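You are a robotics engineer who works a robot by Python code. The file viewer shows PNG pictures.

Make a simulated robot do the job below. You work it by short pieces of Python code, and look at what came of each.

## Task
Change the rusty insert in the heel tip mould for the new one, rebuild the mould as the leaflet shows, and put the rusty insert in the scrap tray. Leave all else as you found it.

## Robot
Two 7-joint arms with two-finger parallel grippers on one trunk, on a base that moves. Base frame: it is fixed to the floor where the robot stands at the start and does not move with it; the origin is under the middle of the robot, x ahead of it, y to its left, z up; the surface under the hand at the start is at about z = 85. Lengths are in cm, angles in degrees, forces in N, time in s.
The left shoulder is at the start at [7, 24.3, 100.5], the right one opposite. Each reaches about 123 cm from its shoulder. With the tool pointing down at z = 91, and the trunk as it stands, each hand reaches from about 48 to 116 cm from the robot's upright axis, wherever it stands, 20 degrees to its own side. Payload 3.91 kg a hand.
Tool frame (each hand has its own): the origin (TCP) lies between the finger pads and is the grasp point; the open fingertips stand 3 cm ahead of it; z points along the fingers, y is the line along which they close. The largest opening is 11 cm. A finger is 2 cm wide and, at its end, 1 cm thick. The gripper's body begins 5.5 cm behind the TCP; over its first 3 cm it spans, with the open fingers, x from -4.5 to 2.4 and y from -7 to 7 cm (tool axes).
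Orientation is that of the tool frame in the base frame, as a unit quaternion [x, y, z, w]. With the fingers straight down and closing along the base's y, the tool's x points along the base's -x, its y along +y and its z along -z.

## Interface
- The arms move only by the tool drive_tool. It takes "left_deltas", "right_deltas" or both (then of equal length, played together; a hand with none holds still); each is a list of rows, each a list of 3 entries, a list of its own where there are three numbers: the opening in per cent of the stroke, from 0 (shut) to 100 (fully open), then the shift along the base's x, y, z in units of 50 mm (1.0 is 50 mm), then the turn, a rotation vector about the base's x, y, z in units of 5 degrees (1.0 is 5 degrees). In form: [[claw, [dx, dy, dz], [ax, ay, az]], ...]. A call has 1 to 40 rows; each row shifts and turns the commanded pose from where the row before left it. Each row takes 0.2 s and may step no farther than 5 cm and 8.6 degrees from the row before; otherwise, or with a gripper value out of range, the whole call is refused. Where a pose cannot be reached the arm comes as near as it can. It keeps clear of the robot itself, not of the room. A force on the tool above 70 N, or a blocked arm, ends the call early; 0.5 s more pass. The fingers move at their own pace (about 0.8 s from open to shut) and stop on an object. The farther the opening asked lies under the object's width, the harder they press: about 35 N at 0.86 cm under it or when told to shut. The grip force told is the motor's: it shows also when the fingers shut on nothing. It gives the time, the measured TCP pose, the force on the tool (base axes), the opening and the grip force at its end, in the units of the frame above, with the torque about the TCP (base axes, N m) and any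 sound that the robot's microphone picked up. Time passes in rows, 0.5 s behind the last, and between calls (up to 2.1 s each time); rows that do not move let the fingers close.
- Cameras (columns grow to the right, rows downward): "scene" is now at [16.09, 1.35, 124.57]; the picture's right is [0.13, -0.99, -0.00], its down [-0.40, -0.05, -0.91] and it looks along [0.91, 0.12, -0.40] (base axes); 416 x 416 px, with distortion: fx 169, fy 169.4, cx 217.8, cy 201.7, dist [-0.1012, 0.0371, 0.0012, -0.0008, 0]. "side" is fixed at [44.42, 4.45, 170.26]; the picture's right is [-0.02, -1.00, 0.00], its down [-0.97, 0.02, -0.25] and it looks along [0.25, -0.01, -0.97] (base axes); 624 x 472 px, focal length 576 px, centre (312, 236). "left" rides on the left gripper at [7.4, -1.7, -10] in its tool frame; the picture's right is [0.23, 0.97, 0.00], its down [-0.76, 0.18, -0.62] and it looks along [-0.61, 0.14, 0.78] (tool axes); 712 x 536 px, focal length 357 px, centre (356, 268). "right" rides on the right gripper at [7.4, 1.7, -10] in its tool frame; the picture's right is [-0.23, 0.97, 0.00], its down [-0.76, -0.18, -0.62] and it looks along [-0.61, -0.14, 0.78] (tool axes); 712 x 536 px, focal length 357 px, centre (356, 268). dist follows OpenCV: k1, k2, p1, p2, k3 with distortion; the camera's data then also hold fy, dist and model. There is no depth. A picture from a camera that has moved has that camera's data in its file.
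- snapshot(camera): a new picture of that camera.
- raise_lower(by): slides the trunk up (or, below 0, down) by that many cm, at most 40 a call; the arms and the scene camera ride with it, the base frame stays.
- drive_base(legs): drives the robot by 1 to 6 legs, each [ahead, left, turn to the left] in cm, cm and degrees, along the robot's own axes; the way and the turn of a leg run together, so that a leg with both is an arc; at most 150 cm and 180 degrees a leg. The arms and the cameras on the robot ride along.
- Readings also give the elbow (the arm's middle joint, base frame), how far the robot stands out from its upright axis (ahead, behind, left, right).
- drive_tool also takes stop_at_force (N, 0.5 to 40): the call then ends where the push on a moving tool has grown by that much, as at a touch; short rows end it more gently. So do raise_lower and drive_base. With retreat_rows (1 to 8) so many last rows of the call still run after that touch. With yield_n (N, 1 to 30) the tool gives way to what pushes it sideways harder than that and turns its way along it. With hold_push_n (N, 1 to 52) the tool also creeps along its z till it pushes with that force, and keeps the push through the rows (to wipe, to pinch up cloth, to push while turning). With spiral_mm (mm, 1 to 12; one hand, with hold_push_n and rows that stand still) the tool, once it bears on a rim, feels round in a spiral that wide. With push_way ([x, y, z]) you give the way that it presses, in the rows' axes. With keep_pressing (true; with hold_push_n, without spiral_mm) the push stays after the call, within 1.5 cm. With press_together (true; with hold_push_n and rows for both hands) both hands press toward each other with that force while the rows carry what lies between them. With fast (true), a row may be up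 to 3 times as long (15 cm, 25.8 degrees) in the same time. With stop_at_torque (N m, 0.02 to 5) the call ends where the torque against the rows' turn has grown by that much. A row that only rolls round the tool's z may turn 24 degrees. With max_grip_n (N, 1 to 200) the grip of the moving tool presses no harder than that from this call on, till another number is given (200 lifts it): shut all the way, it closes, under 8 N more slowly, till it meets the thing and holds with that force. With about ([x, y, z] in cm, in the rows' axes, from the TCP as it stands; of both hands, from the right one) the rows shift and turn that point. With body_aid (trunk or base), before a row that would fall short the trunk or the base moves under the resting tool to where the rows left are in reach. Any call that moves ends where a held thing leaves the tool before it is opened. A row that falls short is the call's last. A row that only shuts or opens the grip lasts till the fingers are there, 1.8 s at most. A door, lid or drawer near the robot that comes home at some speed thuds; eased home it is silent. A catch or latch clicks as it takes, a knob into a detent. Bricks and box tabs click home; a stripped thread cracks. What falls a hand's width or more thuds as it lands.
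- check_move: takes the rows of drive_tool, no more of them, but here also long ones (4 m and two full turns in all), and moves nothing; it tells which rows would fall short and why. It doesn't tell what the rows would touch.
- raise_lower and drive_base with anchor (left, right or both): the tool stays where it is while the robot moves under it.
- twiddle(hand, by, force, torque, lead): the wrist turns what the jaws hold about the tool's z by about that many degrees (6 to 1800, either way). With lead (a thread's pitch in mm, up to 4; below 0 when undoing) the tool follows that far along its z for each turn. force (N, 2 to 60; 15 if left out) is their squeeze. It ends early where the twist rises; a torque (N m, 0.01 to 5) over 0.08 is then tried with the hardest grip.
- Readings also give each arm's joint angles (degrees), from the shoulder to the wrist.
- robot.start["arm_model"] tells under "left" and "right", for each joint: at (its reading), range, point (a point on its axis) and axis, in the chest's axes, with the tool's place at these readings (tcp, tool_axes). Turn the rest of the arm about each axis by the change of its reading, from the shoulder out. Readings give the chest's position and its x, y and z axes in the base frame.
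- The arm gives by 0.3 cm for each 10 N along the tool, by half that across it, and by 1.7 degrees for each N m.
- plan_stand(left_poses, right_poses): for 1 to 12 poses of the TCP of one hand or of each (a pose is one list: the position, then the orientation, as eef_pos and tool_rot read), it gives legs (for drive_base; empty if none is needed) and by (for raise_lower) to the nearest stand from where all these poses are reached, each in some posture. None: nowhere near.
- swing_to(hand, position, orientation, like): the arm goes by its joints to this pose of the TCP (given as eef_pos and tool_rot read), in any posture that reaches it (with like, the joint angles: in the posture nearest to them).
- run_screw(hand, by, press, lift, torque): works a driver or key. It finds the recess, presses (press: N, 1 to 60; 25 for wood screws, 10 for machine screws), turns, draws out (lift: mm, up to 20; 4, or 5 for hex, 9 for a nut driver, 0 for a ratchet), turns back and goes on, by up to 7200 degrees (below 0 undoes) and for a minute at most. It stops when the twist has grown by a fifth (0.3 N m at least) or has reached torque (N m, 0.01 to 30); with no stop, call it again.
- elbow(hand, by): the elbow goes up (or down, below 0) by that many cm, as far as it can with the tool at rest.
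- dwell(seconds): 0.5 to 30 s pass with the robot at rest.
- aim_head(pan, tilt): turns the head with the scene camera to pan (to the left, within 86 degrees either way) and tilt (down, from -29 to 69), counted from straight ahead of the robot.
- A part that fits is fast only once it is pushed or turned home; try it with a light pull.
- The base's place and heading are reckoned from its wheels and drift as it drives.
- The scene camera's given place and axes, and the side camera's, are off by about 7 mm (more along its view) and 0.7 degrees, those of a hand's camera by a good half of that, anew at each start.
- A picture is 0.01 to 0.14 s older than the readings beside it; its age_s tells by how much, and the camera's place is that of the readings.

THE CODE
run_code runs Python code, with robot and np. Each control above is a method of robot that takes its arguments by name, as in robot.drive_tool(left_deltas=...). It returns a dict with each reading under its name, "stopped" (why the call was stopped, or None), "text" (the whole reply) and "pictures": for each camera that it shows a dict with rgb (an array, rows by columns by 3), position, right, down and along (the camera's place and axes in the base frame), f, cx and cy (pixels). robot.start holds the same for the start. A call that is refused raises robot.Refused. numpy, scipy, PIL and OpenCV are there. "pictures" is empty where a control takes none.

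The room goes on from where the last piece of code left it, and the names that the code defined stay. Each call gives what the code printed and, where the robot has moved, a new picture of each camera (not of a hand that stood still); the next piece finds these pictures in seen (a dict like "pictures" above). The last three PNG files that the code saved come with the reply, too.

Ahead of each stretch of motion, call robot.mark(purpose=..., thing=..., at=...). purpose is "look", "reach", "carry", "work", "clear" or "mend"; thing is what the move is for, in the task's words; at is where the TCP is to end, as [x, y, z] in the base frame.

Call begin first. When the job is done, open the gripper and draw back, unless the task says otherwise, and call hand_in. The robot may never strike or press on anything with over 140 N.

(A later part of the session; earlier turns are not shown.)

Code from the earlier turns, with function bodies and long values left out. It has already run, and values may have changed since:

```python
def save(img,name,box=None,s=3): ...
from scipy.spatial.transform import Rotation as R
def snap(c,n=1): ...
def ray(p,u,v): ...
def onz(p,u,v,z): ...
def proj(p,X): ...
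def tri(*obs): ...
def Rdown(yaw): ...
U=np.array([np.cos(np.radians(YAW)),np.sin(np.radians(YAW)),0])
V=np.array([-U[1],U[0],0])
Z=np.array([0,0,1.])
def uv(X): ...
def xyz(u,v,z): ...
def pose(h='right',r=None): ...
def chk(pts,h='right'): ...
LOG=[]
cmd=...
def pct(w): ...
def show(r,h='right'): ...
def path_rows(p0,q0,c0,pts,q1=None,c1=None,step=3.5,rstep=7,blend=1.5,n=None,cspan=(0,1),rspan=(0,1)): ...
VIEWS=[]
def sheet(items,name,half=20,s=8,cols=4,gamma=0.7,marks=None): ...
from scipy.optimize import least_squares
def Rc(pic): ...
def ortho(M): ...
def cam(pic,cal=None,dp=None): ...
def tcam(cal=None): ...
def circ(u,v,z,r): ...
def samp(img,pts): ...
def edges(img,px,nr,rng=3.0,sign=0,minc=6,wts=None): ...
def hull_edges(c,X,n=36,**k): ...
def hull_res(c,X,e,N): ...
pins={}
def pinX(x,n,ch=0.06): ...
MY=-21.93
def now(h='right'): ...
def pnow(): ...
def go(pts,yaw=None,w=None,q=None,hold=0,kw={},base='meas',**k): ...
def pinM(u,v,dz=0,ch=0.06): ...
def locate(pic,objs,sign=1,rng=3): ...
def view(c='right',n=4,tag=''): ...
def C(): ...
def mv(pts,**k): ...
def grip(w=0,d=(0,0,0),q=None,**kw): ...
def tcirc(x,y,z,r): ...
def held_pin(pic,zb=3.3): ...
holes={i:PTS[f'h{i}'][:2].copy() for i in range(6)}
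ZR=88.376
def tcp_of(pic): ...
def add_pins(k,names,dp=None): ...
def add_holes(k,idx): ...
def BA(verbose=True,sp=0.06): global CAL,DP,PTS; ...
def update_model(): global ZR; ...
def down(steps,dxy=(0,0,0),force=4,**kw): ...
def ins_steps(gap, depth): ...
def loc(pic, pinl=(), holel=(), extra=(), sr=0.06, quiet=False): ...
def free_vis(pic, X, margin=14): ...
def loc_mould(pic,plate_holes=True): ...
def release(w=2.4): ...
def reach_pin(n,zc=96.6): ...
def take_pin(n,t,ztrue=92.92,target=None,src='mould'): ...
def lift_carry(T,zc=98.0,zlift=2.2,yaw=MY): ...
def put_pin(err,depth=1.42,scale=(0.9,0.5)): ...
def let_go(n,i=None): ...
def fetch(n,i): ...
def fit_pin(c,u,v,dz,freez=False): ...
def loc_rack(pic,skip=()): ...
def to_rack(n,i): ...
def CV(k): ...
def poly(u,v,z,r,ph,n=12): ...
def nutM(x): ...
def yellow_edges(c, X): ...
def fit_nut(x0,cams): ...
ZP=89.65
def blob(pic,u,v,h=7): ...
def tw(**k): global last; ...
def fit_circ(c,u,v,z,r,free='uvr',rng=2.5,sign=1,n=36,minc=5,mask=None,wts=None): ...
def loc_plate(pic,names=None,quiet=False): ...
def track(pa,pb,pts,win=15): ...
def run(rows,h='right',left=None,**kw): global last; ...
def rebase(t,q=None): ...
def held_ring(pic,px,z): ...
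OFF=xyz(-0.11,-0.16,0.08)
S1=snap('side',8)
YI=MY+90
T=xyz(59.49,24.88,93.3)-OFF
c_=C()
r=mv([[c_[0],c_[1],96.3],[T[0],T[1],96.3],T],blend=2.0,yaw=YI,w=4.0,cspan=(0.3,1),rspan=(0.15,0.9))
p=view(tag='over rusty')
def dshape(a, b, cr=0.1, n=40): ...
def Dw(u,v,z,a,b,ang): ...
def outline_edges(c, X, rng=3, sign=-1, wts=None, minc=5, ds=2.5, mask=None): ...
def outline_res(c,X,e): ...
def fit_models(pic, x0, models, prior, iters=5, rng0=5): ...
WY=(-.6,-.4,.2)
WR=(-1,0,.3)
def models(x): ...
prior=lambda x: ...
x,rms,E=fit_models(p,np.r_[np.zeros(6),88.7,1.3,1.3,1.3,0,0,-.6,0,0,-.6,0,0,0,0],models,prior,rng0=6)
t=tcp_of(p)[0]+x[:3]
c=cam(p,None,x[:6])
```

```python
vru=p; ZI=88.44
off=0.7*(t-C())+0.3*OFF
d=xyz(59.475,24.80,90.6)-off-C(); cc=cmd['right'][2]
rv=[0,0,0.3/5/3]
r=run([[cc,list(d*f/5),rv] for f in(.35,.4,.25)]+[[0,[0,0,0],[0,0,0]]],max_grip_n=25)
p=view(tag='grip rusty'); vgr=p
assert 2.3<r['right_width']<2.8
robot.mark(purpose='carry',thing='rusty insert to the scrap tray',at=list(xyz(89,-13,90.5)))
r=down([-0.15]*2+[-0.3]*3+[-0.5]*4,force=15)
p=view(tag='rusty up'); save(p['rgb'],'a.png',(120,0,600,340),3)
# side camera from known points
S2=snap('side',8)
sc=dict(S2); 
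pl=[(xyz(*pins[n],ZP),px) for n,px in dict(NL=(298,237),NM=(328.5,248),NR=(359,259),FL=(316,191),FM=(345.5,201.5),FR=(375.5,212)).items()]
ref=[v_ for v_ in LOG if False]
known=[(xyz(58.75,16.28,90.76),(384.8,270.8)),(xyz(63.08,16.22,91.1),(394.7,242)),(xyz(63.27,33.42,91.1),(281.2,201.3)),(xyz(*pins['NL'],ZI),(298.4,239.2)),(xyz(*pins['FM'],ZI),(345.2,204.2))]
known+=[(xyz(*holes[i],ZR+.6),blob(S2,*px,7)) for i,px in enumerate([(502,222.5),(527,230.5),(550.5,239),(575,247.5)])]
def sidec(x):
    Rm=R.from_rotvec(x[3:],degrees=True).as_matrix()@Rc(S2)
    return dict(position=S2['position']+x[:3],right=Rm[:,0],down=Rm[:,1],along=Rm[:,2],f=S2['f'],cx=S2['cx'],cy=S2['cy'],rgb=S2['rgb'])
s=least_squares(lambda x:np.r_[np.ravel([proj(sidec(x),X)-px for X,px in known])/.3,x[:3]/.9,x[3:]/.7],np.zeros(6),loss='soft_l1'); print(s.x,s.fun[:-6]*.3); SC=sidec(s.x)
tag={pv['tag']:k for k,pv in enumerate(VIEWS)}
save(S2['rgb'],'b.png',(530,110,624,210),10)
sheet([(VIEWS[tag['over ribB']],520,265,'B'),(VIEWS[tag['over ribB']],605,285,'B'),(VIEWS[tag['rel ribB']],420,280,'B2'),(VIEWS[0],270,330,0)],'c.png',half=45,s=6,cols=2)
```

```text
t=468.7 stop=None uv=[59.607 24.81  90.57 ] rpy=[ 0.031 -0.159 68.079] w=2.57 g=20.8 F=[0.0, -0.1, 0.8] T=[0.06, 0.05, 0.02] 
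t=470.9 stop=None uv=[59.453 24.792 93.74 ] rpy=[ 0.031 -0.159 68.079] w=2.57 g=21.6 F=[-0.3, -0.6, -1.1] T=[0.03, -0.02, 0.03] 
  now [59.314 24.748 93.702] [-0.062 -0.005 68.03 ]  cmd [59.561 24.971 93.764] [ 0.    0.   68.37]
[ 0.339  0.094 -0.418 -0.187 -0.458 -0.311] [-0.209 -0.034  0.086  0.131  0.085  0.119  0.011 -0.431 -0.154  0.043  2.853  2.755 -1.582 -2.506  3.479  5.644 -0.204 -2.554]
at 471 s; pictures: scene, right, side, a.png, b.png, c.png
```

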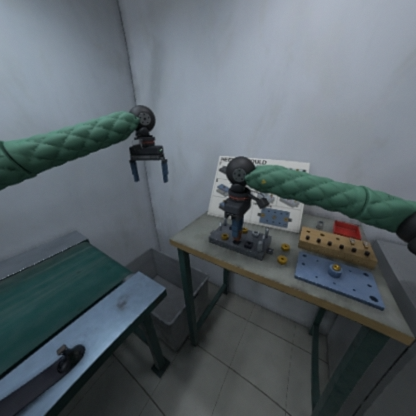

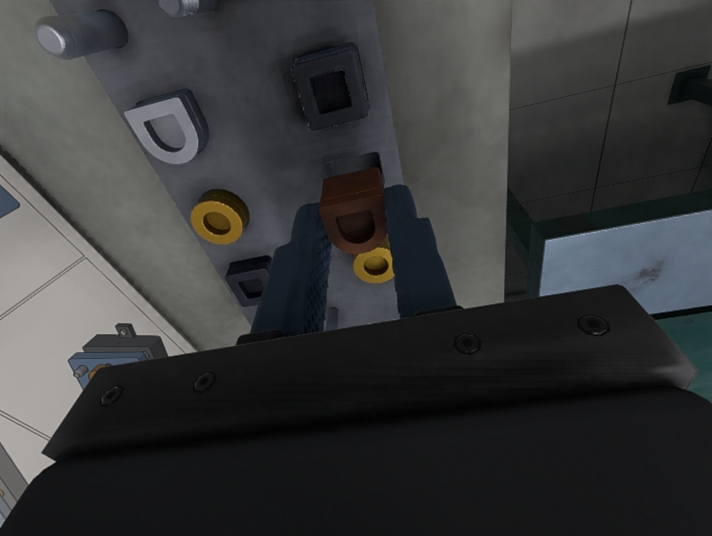

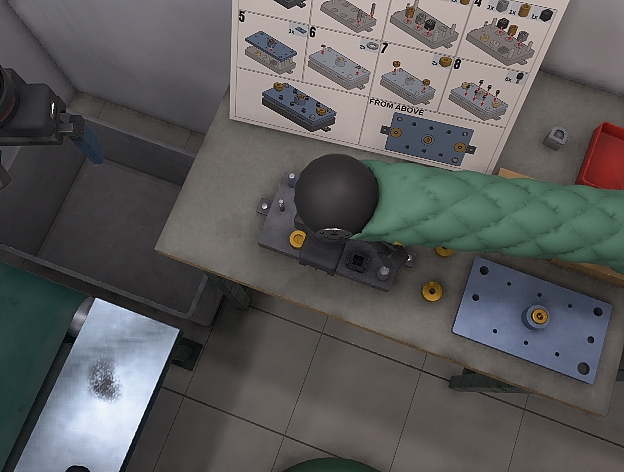

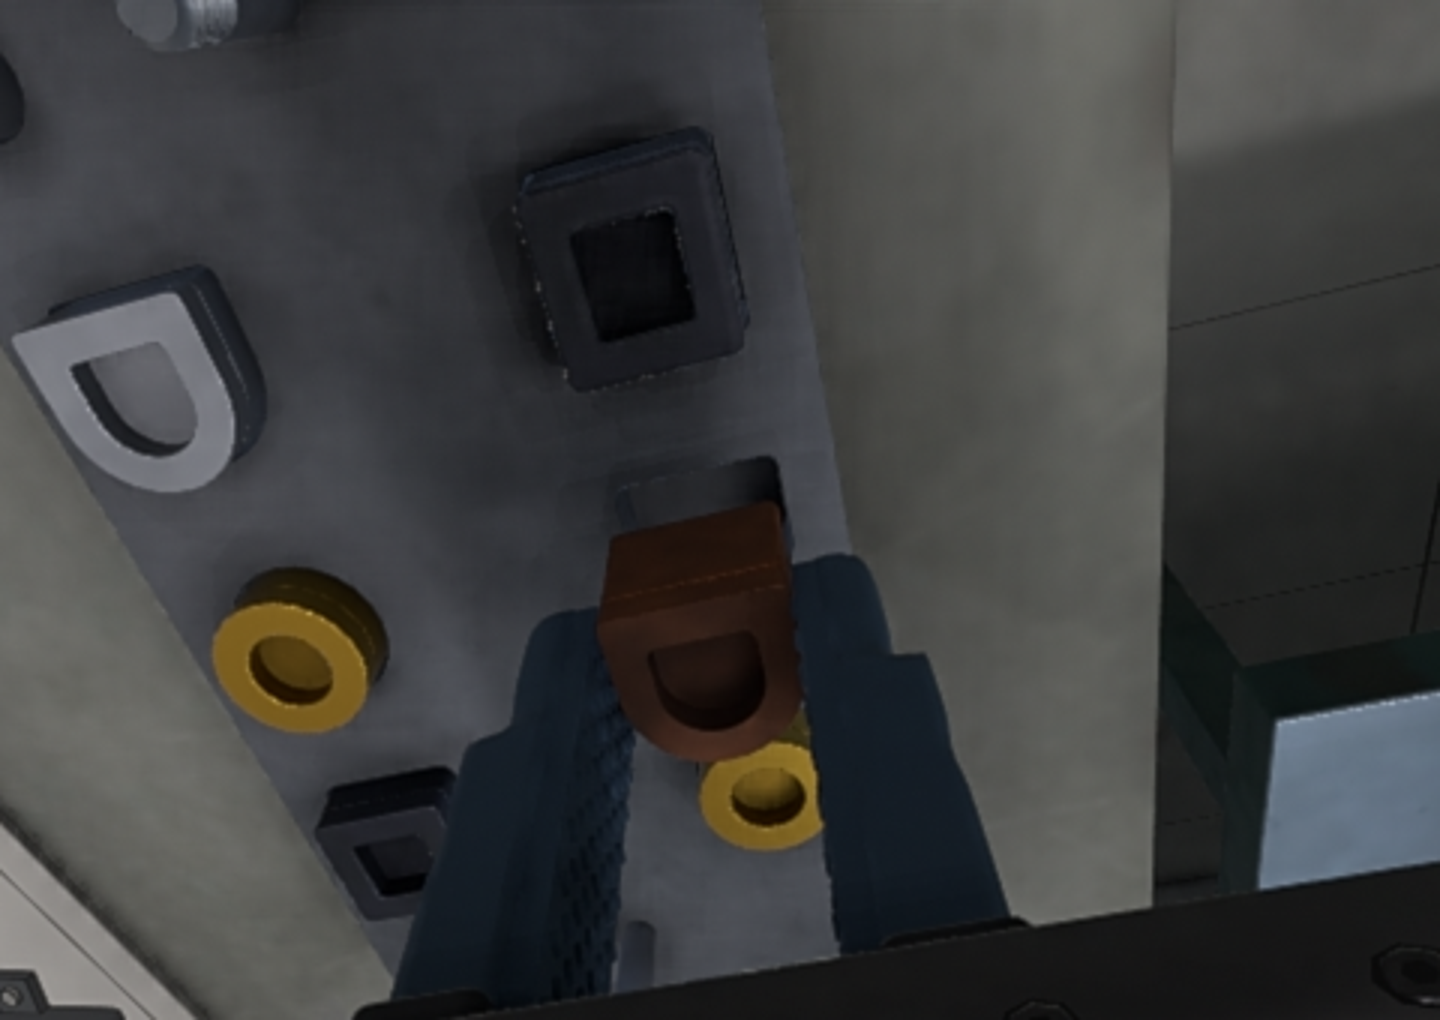

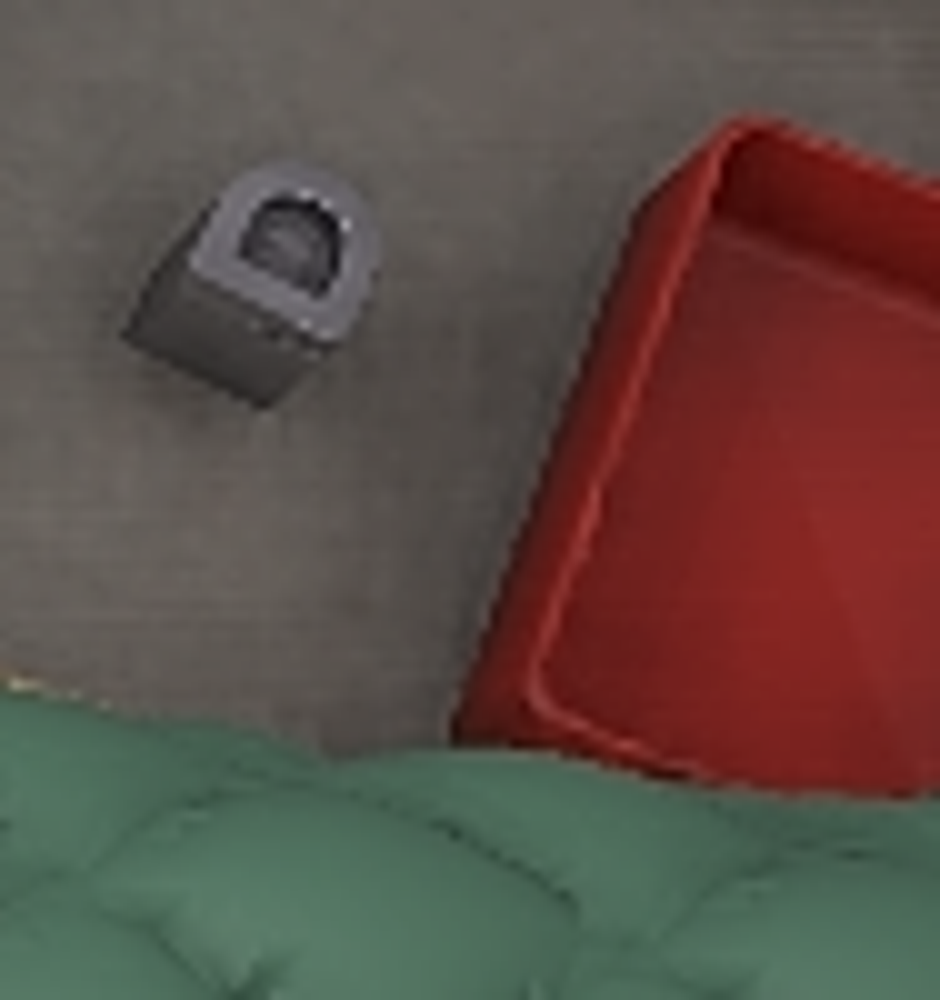

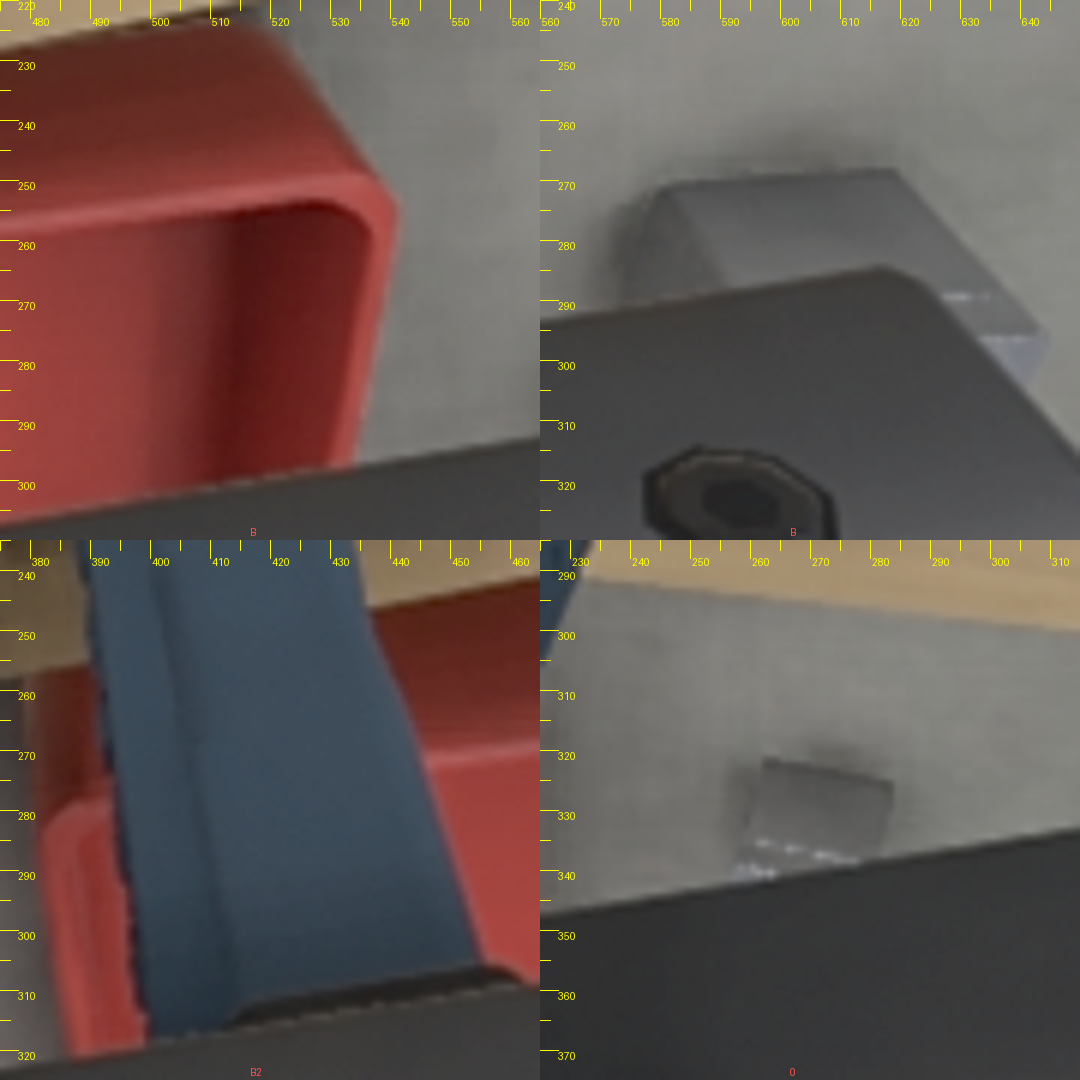

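```python
vrup=p
known=known[:5]+[(xyz(*holes[i],ZR+.6),blob(S1,*px,7)) for i,px in enumerate([(502,222.5),(527,230.5),(550.5,239),(575,247.5)])]+[(xyz(77.28,-12.47,89.07),(609.3,222.3))]
s=least_squares(lambda x:np.r_[np.ravel([proj(sidec(x),X)-px for X,px in known])/.3,x[:3]/.9,x[3:]/.7],np.zeros(6),loss='soft_l1'); print(s.x,s.fun[:-6]*.3); SC=sidec(s.x)
cB=CV(tag['over ribB']); cB2=CV(tag['rel ribB'])
X,e=tri((SC,583,180.5),(cB,540,251)); print('tray NL rim',uv(X),e); zt=X[2]
print('tray FL rim',uv(onz(SC,603.5,121,zt)),'NR rim',uv(onz(cB2,381,279,zt)))
for nm,obs in dict(foot_left=[(SC,542,143.3),(cB,619.3,268),(CV(0),284,325.3)],foot_right=[(SC,556.5,151),(cB,580,270.8),(CV(0),262,321)],top_left=[(SC,548.7,136.8),(cB,645,296.5)]).items():
    X,e=tri(*obs); print(nm,uv(X),e)
o,d=ray(tcam(),352,171.5); print('held insert, foot of flat side',[o+d*(z-o[2])/d[2] for z in(4.6,4.9,5.2)])
o,d=ray(tcam(),352,201.5); print('top of flat',[o+d*(z-o[2])/d[2] for z in(2.1,2.2)])
```

```text
[ 0.076  0.074 -0.66  -0.193 -0.677 -0.238] [-0.095  0.079  0.244  0.209  0.068  0.025 -0.023 -0.403 -0.058  0.103  0.02   0.081 -0.404 -0.217  0.092  0.034 -0.266 -0.178  0.417  0.085]
tray NL rim [82.922 -7.719 87.838] [0.065 0.065]
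tray FL rim [93.781 -8.534 87.838] NR rim [ 81.944 -16.349  87.838]
foot_left [88.413 -1.189 84.725] [0.168 0.145 0.071]
foot_right [87.944 -3.704 84.77 ] [0.115 0.111 0.065]
top_left [88.358 -1.194 87.477] [0.083 0.083]
held insert, foot of flat side [array([1.289, 0.115, 4.6  ]), array([1.165, 0.082, 4.9  ]), array([1.041, 0.05 , 5.2  ])]
top of flat [array([1.13 , 0.095, 2.1  ]), array([1.079, 0.082, 2.2  ])]
at 471 s; pictures: none, as the robot has not moved
```

```python
cA=CV(tag['over ribA'])
def plane(c,a,b):
    o,d1=ray(c,*a); _,d2=ray(c,*b); n=np.cross(d1,d2); return n/np.linalg.norm(n),o
n1,o1=plane(cA,(694,190),(667,335))
for px in[(489,178),(530,89),(571,0)]:
    o,d=ray(SC,*px); print('leaflet edge',uv(o+d*((o1-o)@n1)/(d@n1)))
print('leaflet foot',uv(onz(SC,489,178,84.8)),'table back edge',uv(onz(SC,545,69,84.8)),uv(onz(SC,620,96,84.8)))
print('flat of new insert',uv(onz(SC,548.7,136.8,87.5)),uv(onz(SC,563,144.7,87.5)))
TR=np.array([87.8,-12.4])
T=xyz(*TR,91.0)-OFF; c_=C()
r=mv([[c_[0],c_[1],97.8],xyz(68,-4,97.8),[T[0],T[1],97.2],T],blend=2.5,yaw=-28,rspan=(0.1,0.85))
p=view(tag='over tray'); save(p['rgb'],'a.png',None,2); print(r['right_elbow'],r['right_joint angles'])
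```

```text
leaflet edge [79.94   5.187 84.802]
leaflet edge [94.322  3.9   89.213]
leaflet edge [108.451   2.637  93.545]
leaflet foot [79.941  5.186 84.8  ] table back edge [101.771   1.568  84.8  ] [101.136 -11.182  84.8  ]
flat of new insert [88.434 -1.232 87.5  ] [87.895 -3.631 87.5  ]
t=477.1 stop=None uv=[ 87.7   -12.288  90.89 ] rpy=[  0.333   0.084 -28.239] w=2.57 g=20.8 F=[0.8, -0.3, -0.2] T=[0.01, 0.01, -0.01] 
  now [ 87.723 -12.51   90.913] [  0.11    0.028 -28.078]  cmd [ 87.91 -12.24  90.92] [  0.   0. -28.]
[35.13, -70.75, 101.41] [88.8, 62.6, -78.1, 100.3, -88.8, 100.2, -114.1]
at 477 s; pictures: scene, right, side, a.png
```

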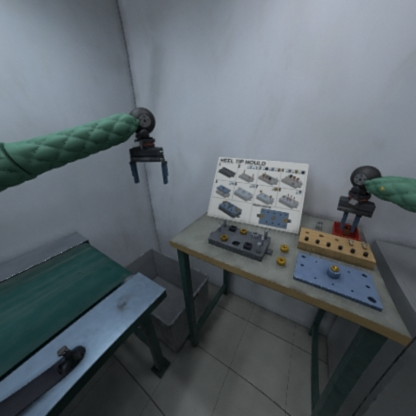

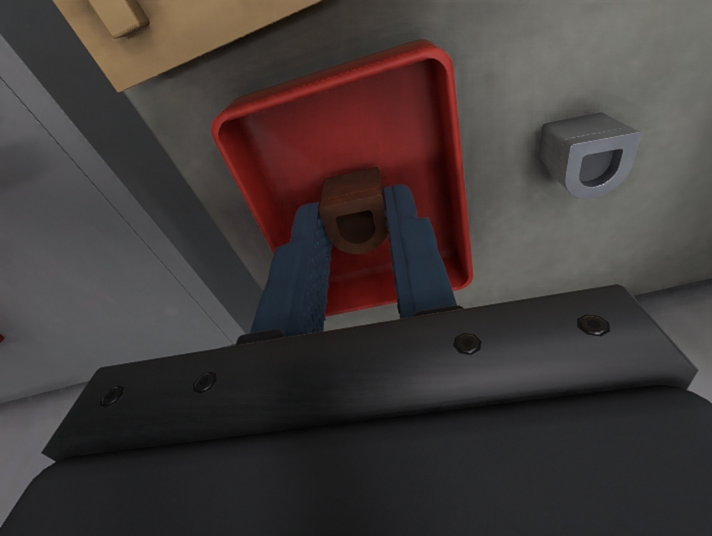

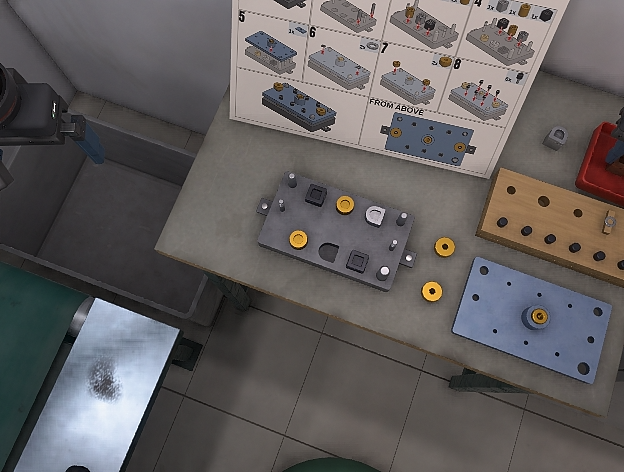

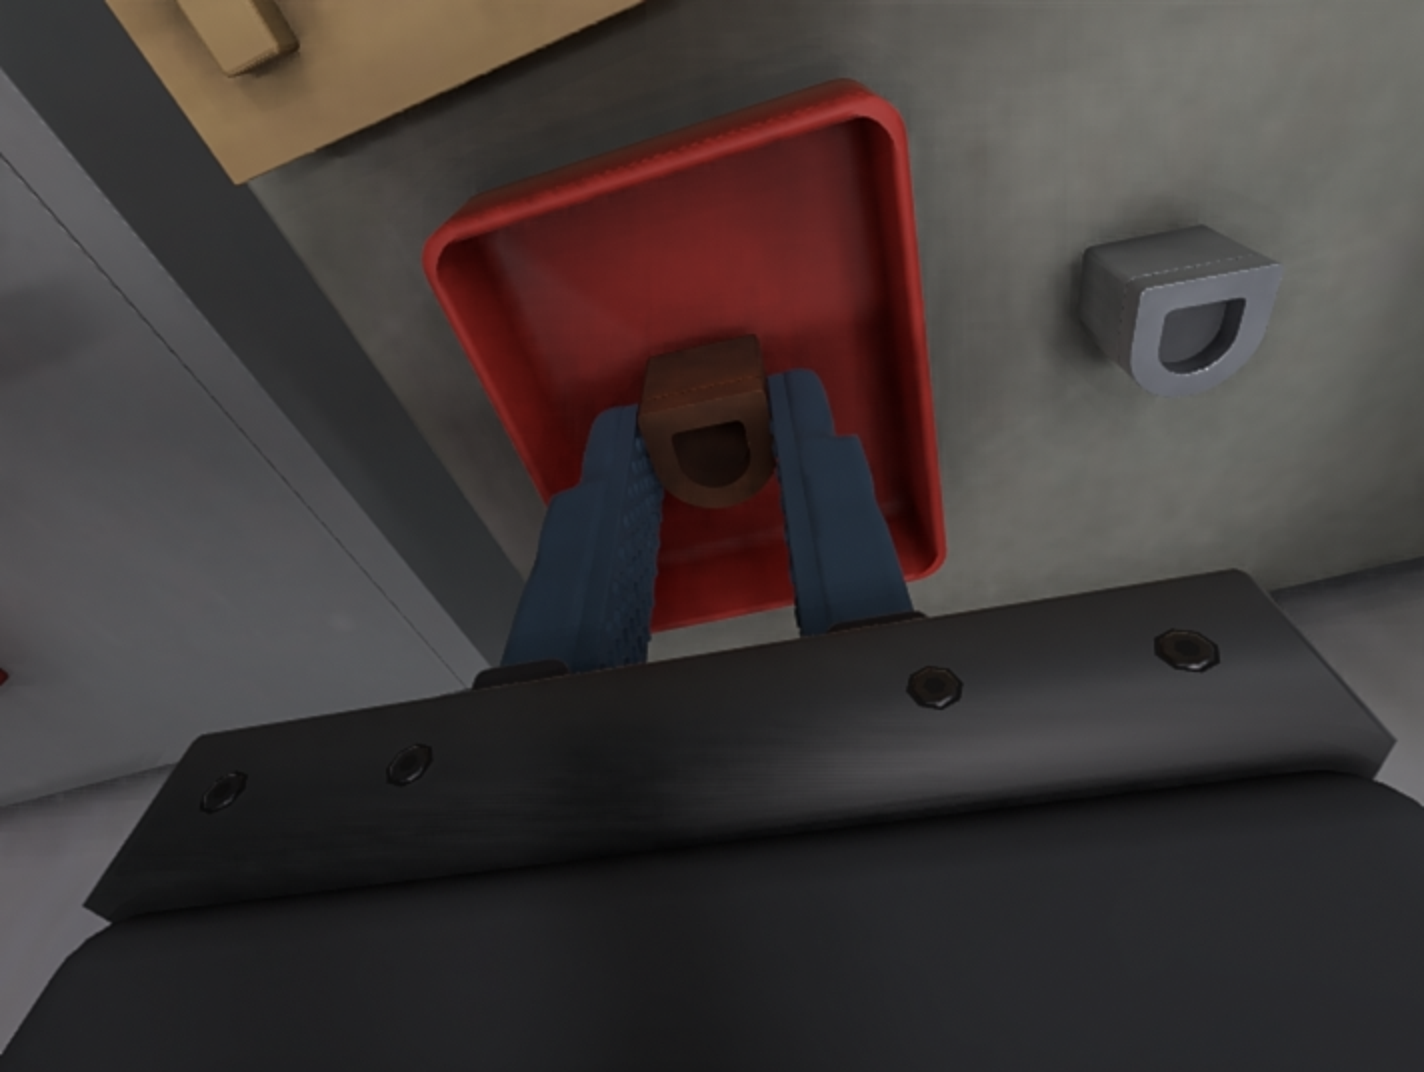

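```python
vtr=p
r=down([0.3,0.25]+[0.12]*8,force=3)
assert r['stopped']
robot.mark(purpose='clear',thing='rusty insert in the scrap tray',at=list(C()+Z*4))
release(3.9)
p=view(tag='rel tray'); save(p['rgb'],'a.png',(200,30,680,340),3)
sn=snap('scene',6); save(sn['rgb'],'b.png',(270,145,390,250),9)
n1,o1=plane(SC,(489,178),(571,0))
for px in[(309.5,163),(299.5,232)]:
    o,d=ray(sn,*px); print('leaflet corner',uv(o+d*((o1-o)@n1)/(d@n1)))
for pv,px in[(vtr,(600,164)),]:
    c=cam(pv); g=uv(onz(c,*px,87.5))
    x,rms,E=fit_models(pv,np.r_[np.zeros(6),g[0],g[1],87.5,-101],lambda x:[(Dw(x[6],x[7],x[8],1.3,1.28,x[9]),dict(sign=-1))],lambda x:np.r_[x[:3]/.001,x[3:6]/.001,(x[8]-87.5)/.05],rng0=5)
    print(x[6:],rms); XN=x[6:]
    sheet([(pv,*px,0)],'c.png',half=55,s=8,marks=[proj(c,Dw(x[6],x[7],x[8],1.3,1.28,x[9]))])
```

```text
t=478.8 stop=stopped in row 6 (right hand): the force on the tool changed by as much as was asked; the commanded pose now lies on the row's line, as far along as the tool got uv=[ 87.791 -12.273  90.21 ] rpy=[  0.333   0.084 -28.239] w=2.57 g=20.7 F=[0.7, -0.2, 0.0] T=[0.03, -0.01, 0.0] 
  now [ 87.872 -12.532  90.28 ] [  0.147   0.044 -28.2  ]  cmd [ 87.91  -12.24   90.168] [  0.   0. -28.]
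t=479.6 stop=None uv=[ 87.776 -12.29   90.17 ] rpy=[  0.333   0.084 -28.239] w=3.87 g=0.0 F=[-0.2, -1.4, 1.0] T=[-0.04, -0.01, -0.01] {'left_mean force': [0.2, -0.15, -0.25], 'right_mean force': [0.05, 0.19, -0.08]}
leaflet corner [ 92.255   6.963 112.526]
leaflet corner [80.564  5.3   86.398]
[ 89.322  -2.49   87.524 -98.826] 0.17665739070737574
at 480 s; pictures: scene, right, side, a.png, b.png, c.png
```

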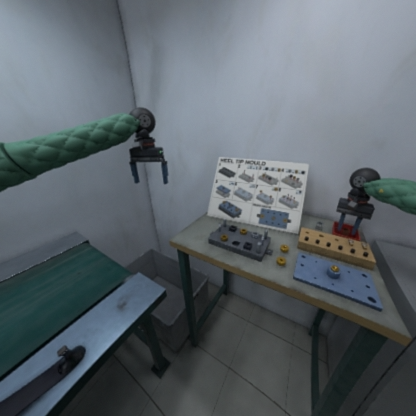

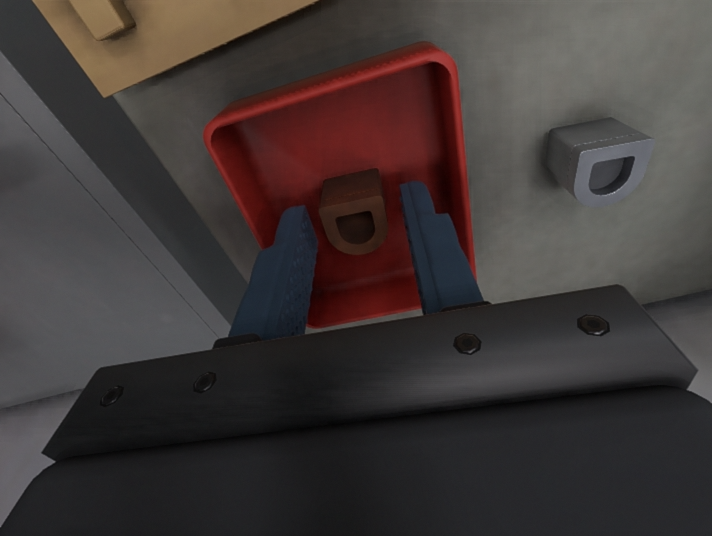

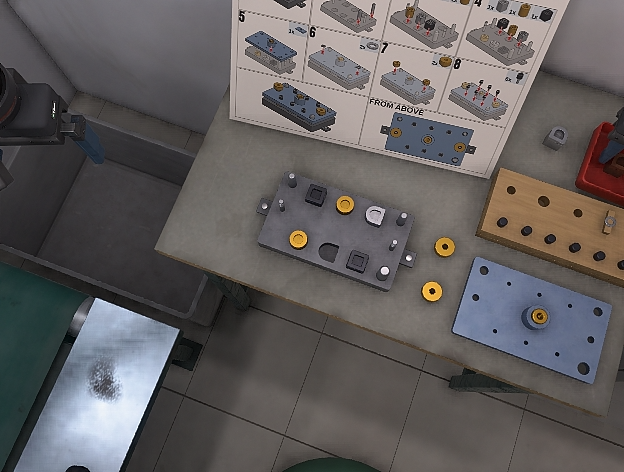

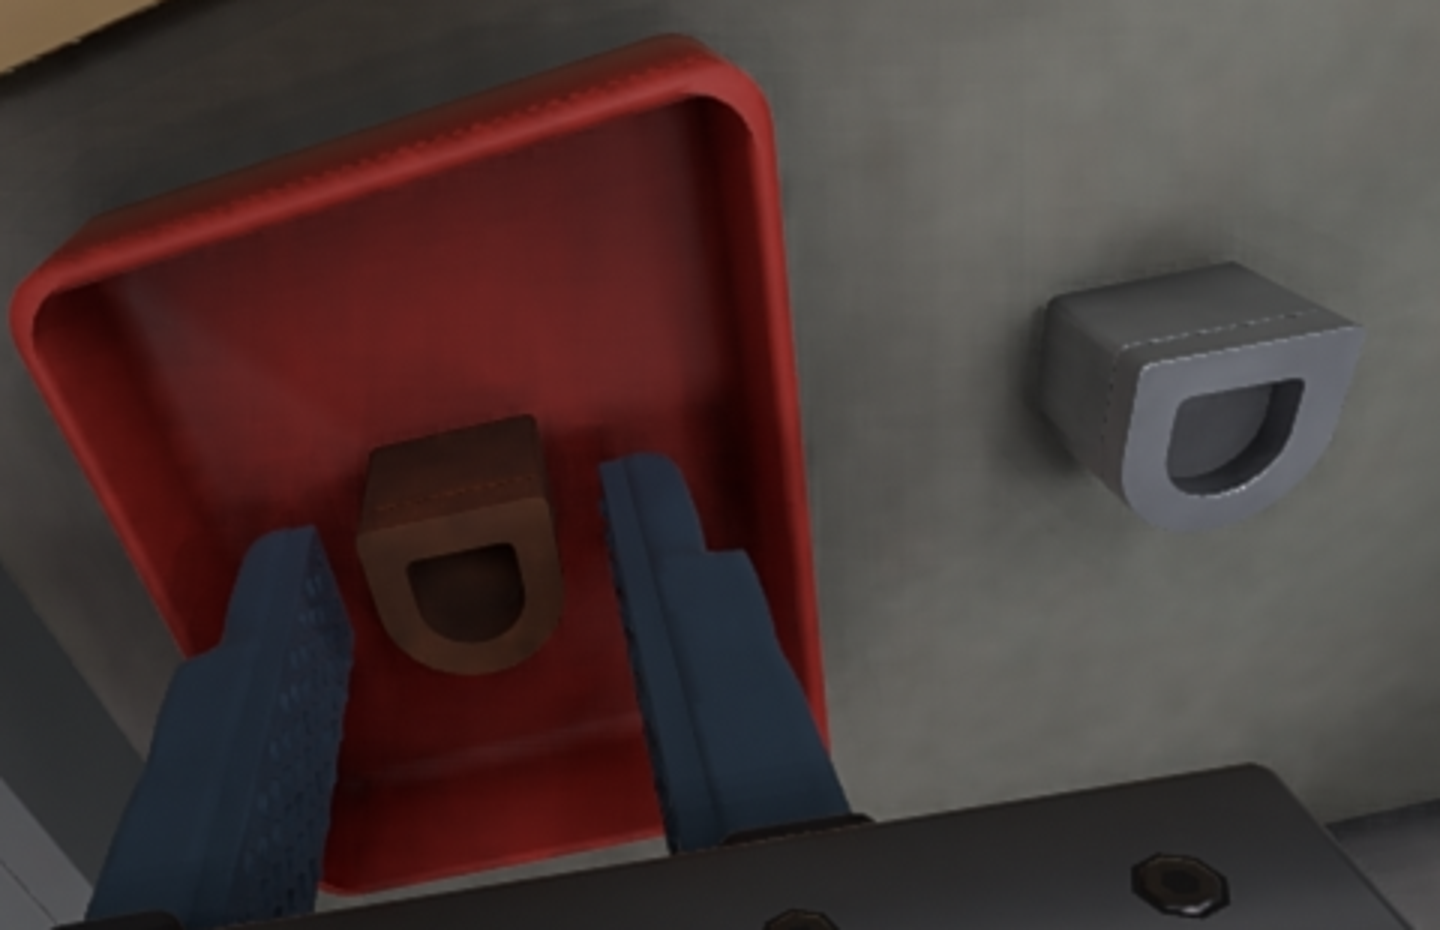

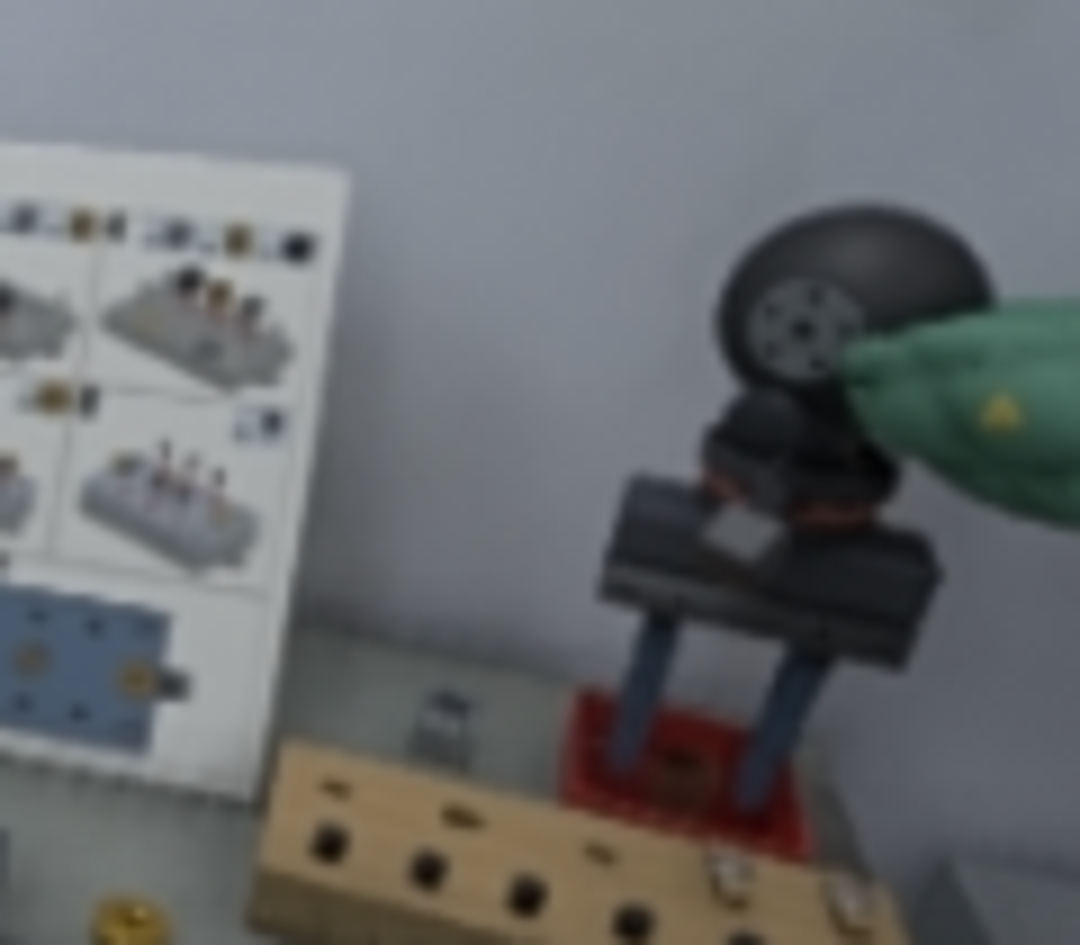

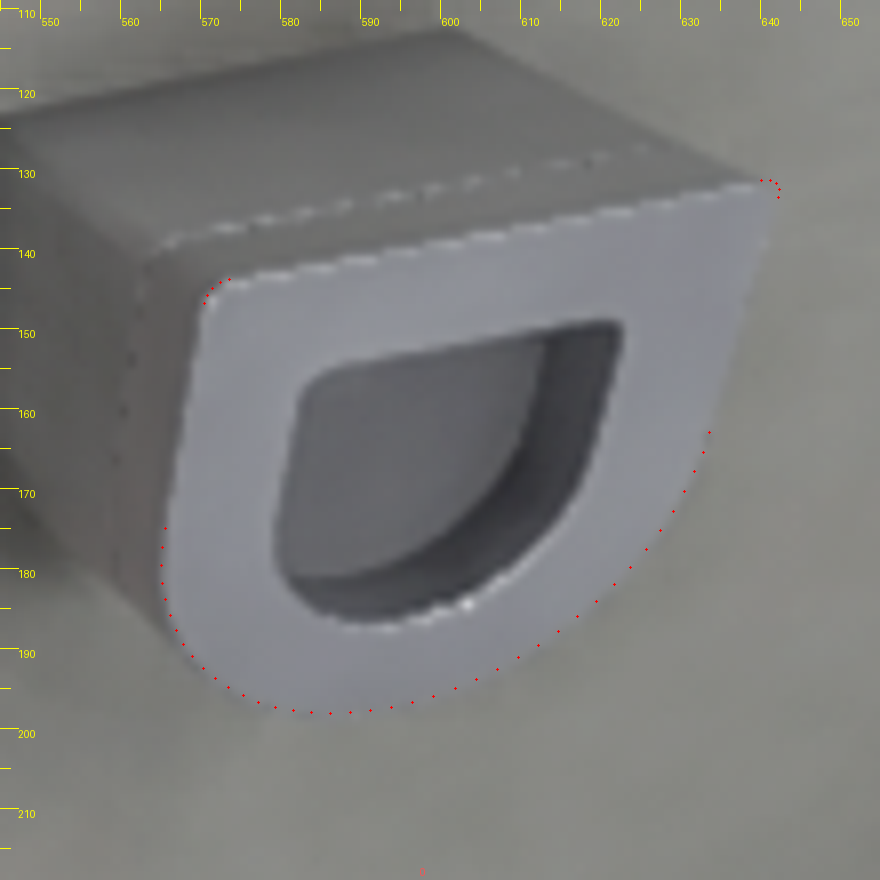

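```python
YN=-21.4+(XN[3]+90)
Un=np.array([np.cos(np.radians(YN)),np.sin(np.radians(YN)),0])
G=xyz(XN[0],XN[1],87.52+2.16)-0.08*Un
robot.mark(purpose='reach',thing='new insert',at=list(G))
T=G+Z*1.8-OFF; c_=C()
r=mv([[c_[0],c_[1],93.2],[T[0],T[1],93.2],T],blend=1.6,yaw=YN,step=2.5,kw={})
p=view(tag='over new')
def fit_new(pv,g,z,sz=.05):
    x,rms,E=fit_models(pv,np.r_[np.zeros(6),g[0],g[1],z,g[2]],lambda x:[(Dw(x[6],x[7],x[8],1.3,1.28,x[9]),dict(sign=-1,minc=4))],lambda x:np.r_[x[:3]/.001,x[3:6]/.001,(x[8]-z)/sz],rng0=6)
    print('  insert',x[6:],rms,len(E[0])); return x[6:]
xn=fit_new(p,XN[[0,1,3]],87.52); t,q=tcp_of(p); print(uv(t))
sheet([(p,356,205,0)],'c.png',half=60,s=8,marks=[proj(cam(p),Dw(*xn[:3],1.3,1.28,xn[3]))])
```

```text
t=481.6 stop=None uv=[89.005 -2.464 91.49 ] rpy=[  0.141  -0.081 -30.269] w=3.87 g=0.0 F=[-0.7, 0.7, -0.3] T=[0.01, 0.02, 0.01] 
  now [89.278 -2.632 91.499] [  0.03   -0.157 -30.326]  cmd [89.353 -2.317 91.4  ] [  0.      0.    -30.226]
  insert [ 89.257  -2.572  87.729 -99.059] 0.29816928689973266 79
[89.142 -2.548 91.495]
at 482 s; pictures: scene, right, side, c.png
```

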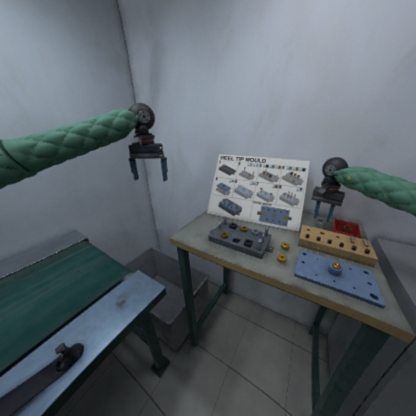

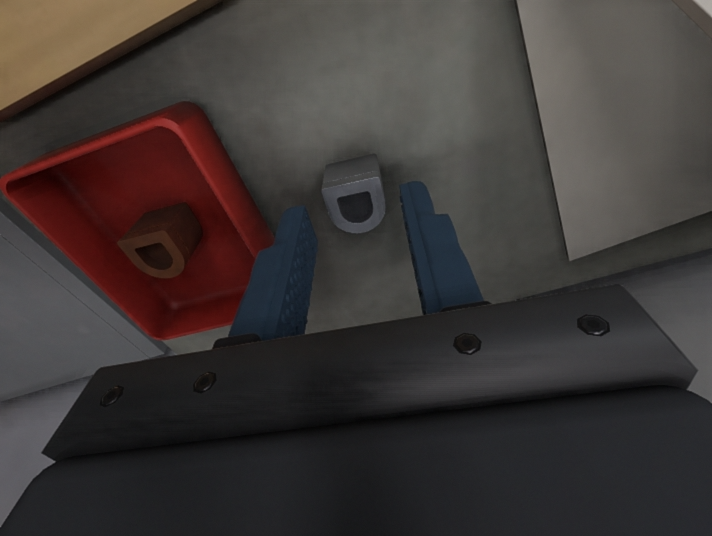

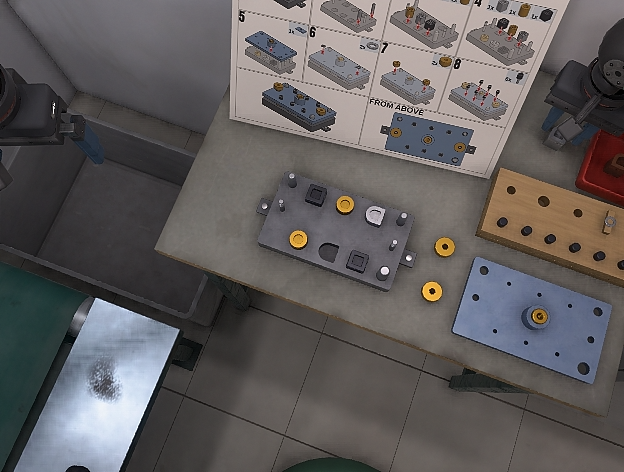

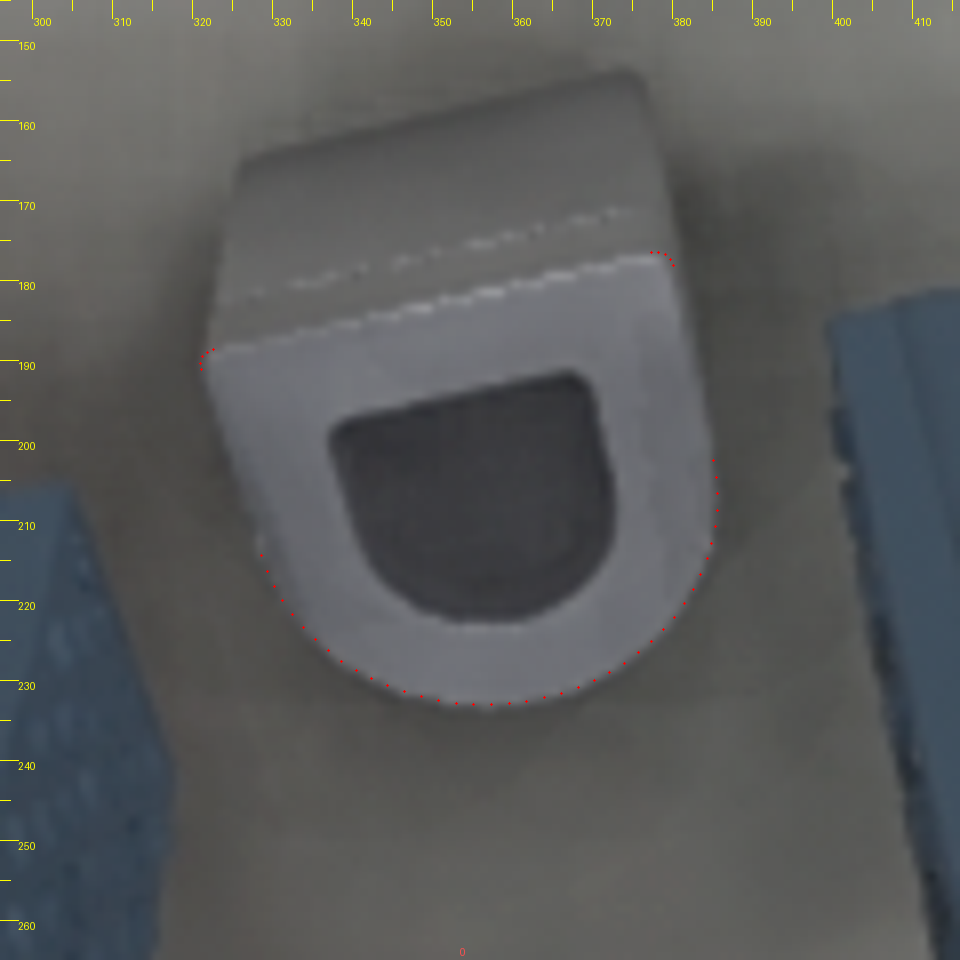

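```python
G=xyz(xn[0],xn[1],87.68+2.16)-0.08*Un
d=G-t; cc=cmd['right'][2]; print(uv(d))
r=run([[cc,list(d*f/5),[0,0,0]] for f in(.35,.4,.25)]+[[0,[0,0,0],[0,0,0]]],max_grip_n=30)
p=view(tag='grip new'); vgn=p
assert 2.3<r['right_width']<2.8
robot.mark(purpose='carry',thing='new insert to the mould',at=list(xyz(59.49,24.8,90.6)))
T=xyz(59.49,24.80,93.4)-OFF; c_=C()
r=mv([c_+Z*3.5,xyz(84,-4.5,97.0),xyz(70,-1,97.8),[T[0],T[1],97.8],T],blend=2.5,yaw=YI+0.3,rspan=(0.35,0.9))
p=view(tag='over pocket'); save(p['rgb'],'a.png',(120,0,600,340),3); print(r['right_joint angles'])
```

```text
[ 0.037 -0.012 -1.655]
t=483.4 stop=None uv=[89.371 -2.546 89.79 ] rpy=[  0.      0.    -30.269] w=2.57 g=28.4 F=[0.4, 0.0, 0.5] T=[0.04, 0.01, -0.01] 
t=491.5 stop=None uv=[59.34  24.888 93.44 ] rpy=[-0.033 -0.254 68.079] w=2.57 g=28.5 F=[-0.1, -0.6, -1.3] T=[0.02, 0.02, 0.0] 
  now [59.21  24.898 93.345] [-0.025 -0.189 68.097]  cmd [59.6  24.96 93.32] [ 0.    0.   68.37]
[92.8, 29.0, -78.0, 113.7, -82.9, 100.9, -162.5]
at 492 s; pictures: scene, right, side, a.png
```

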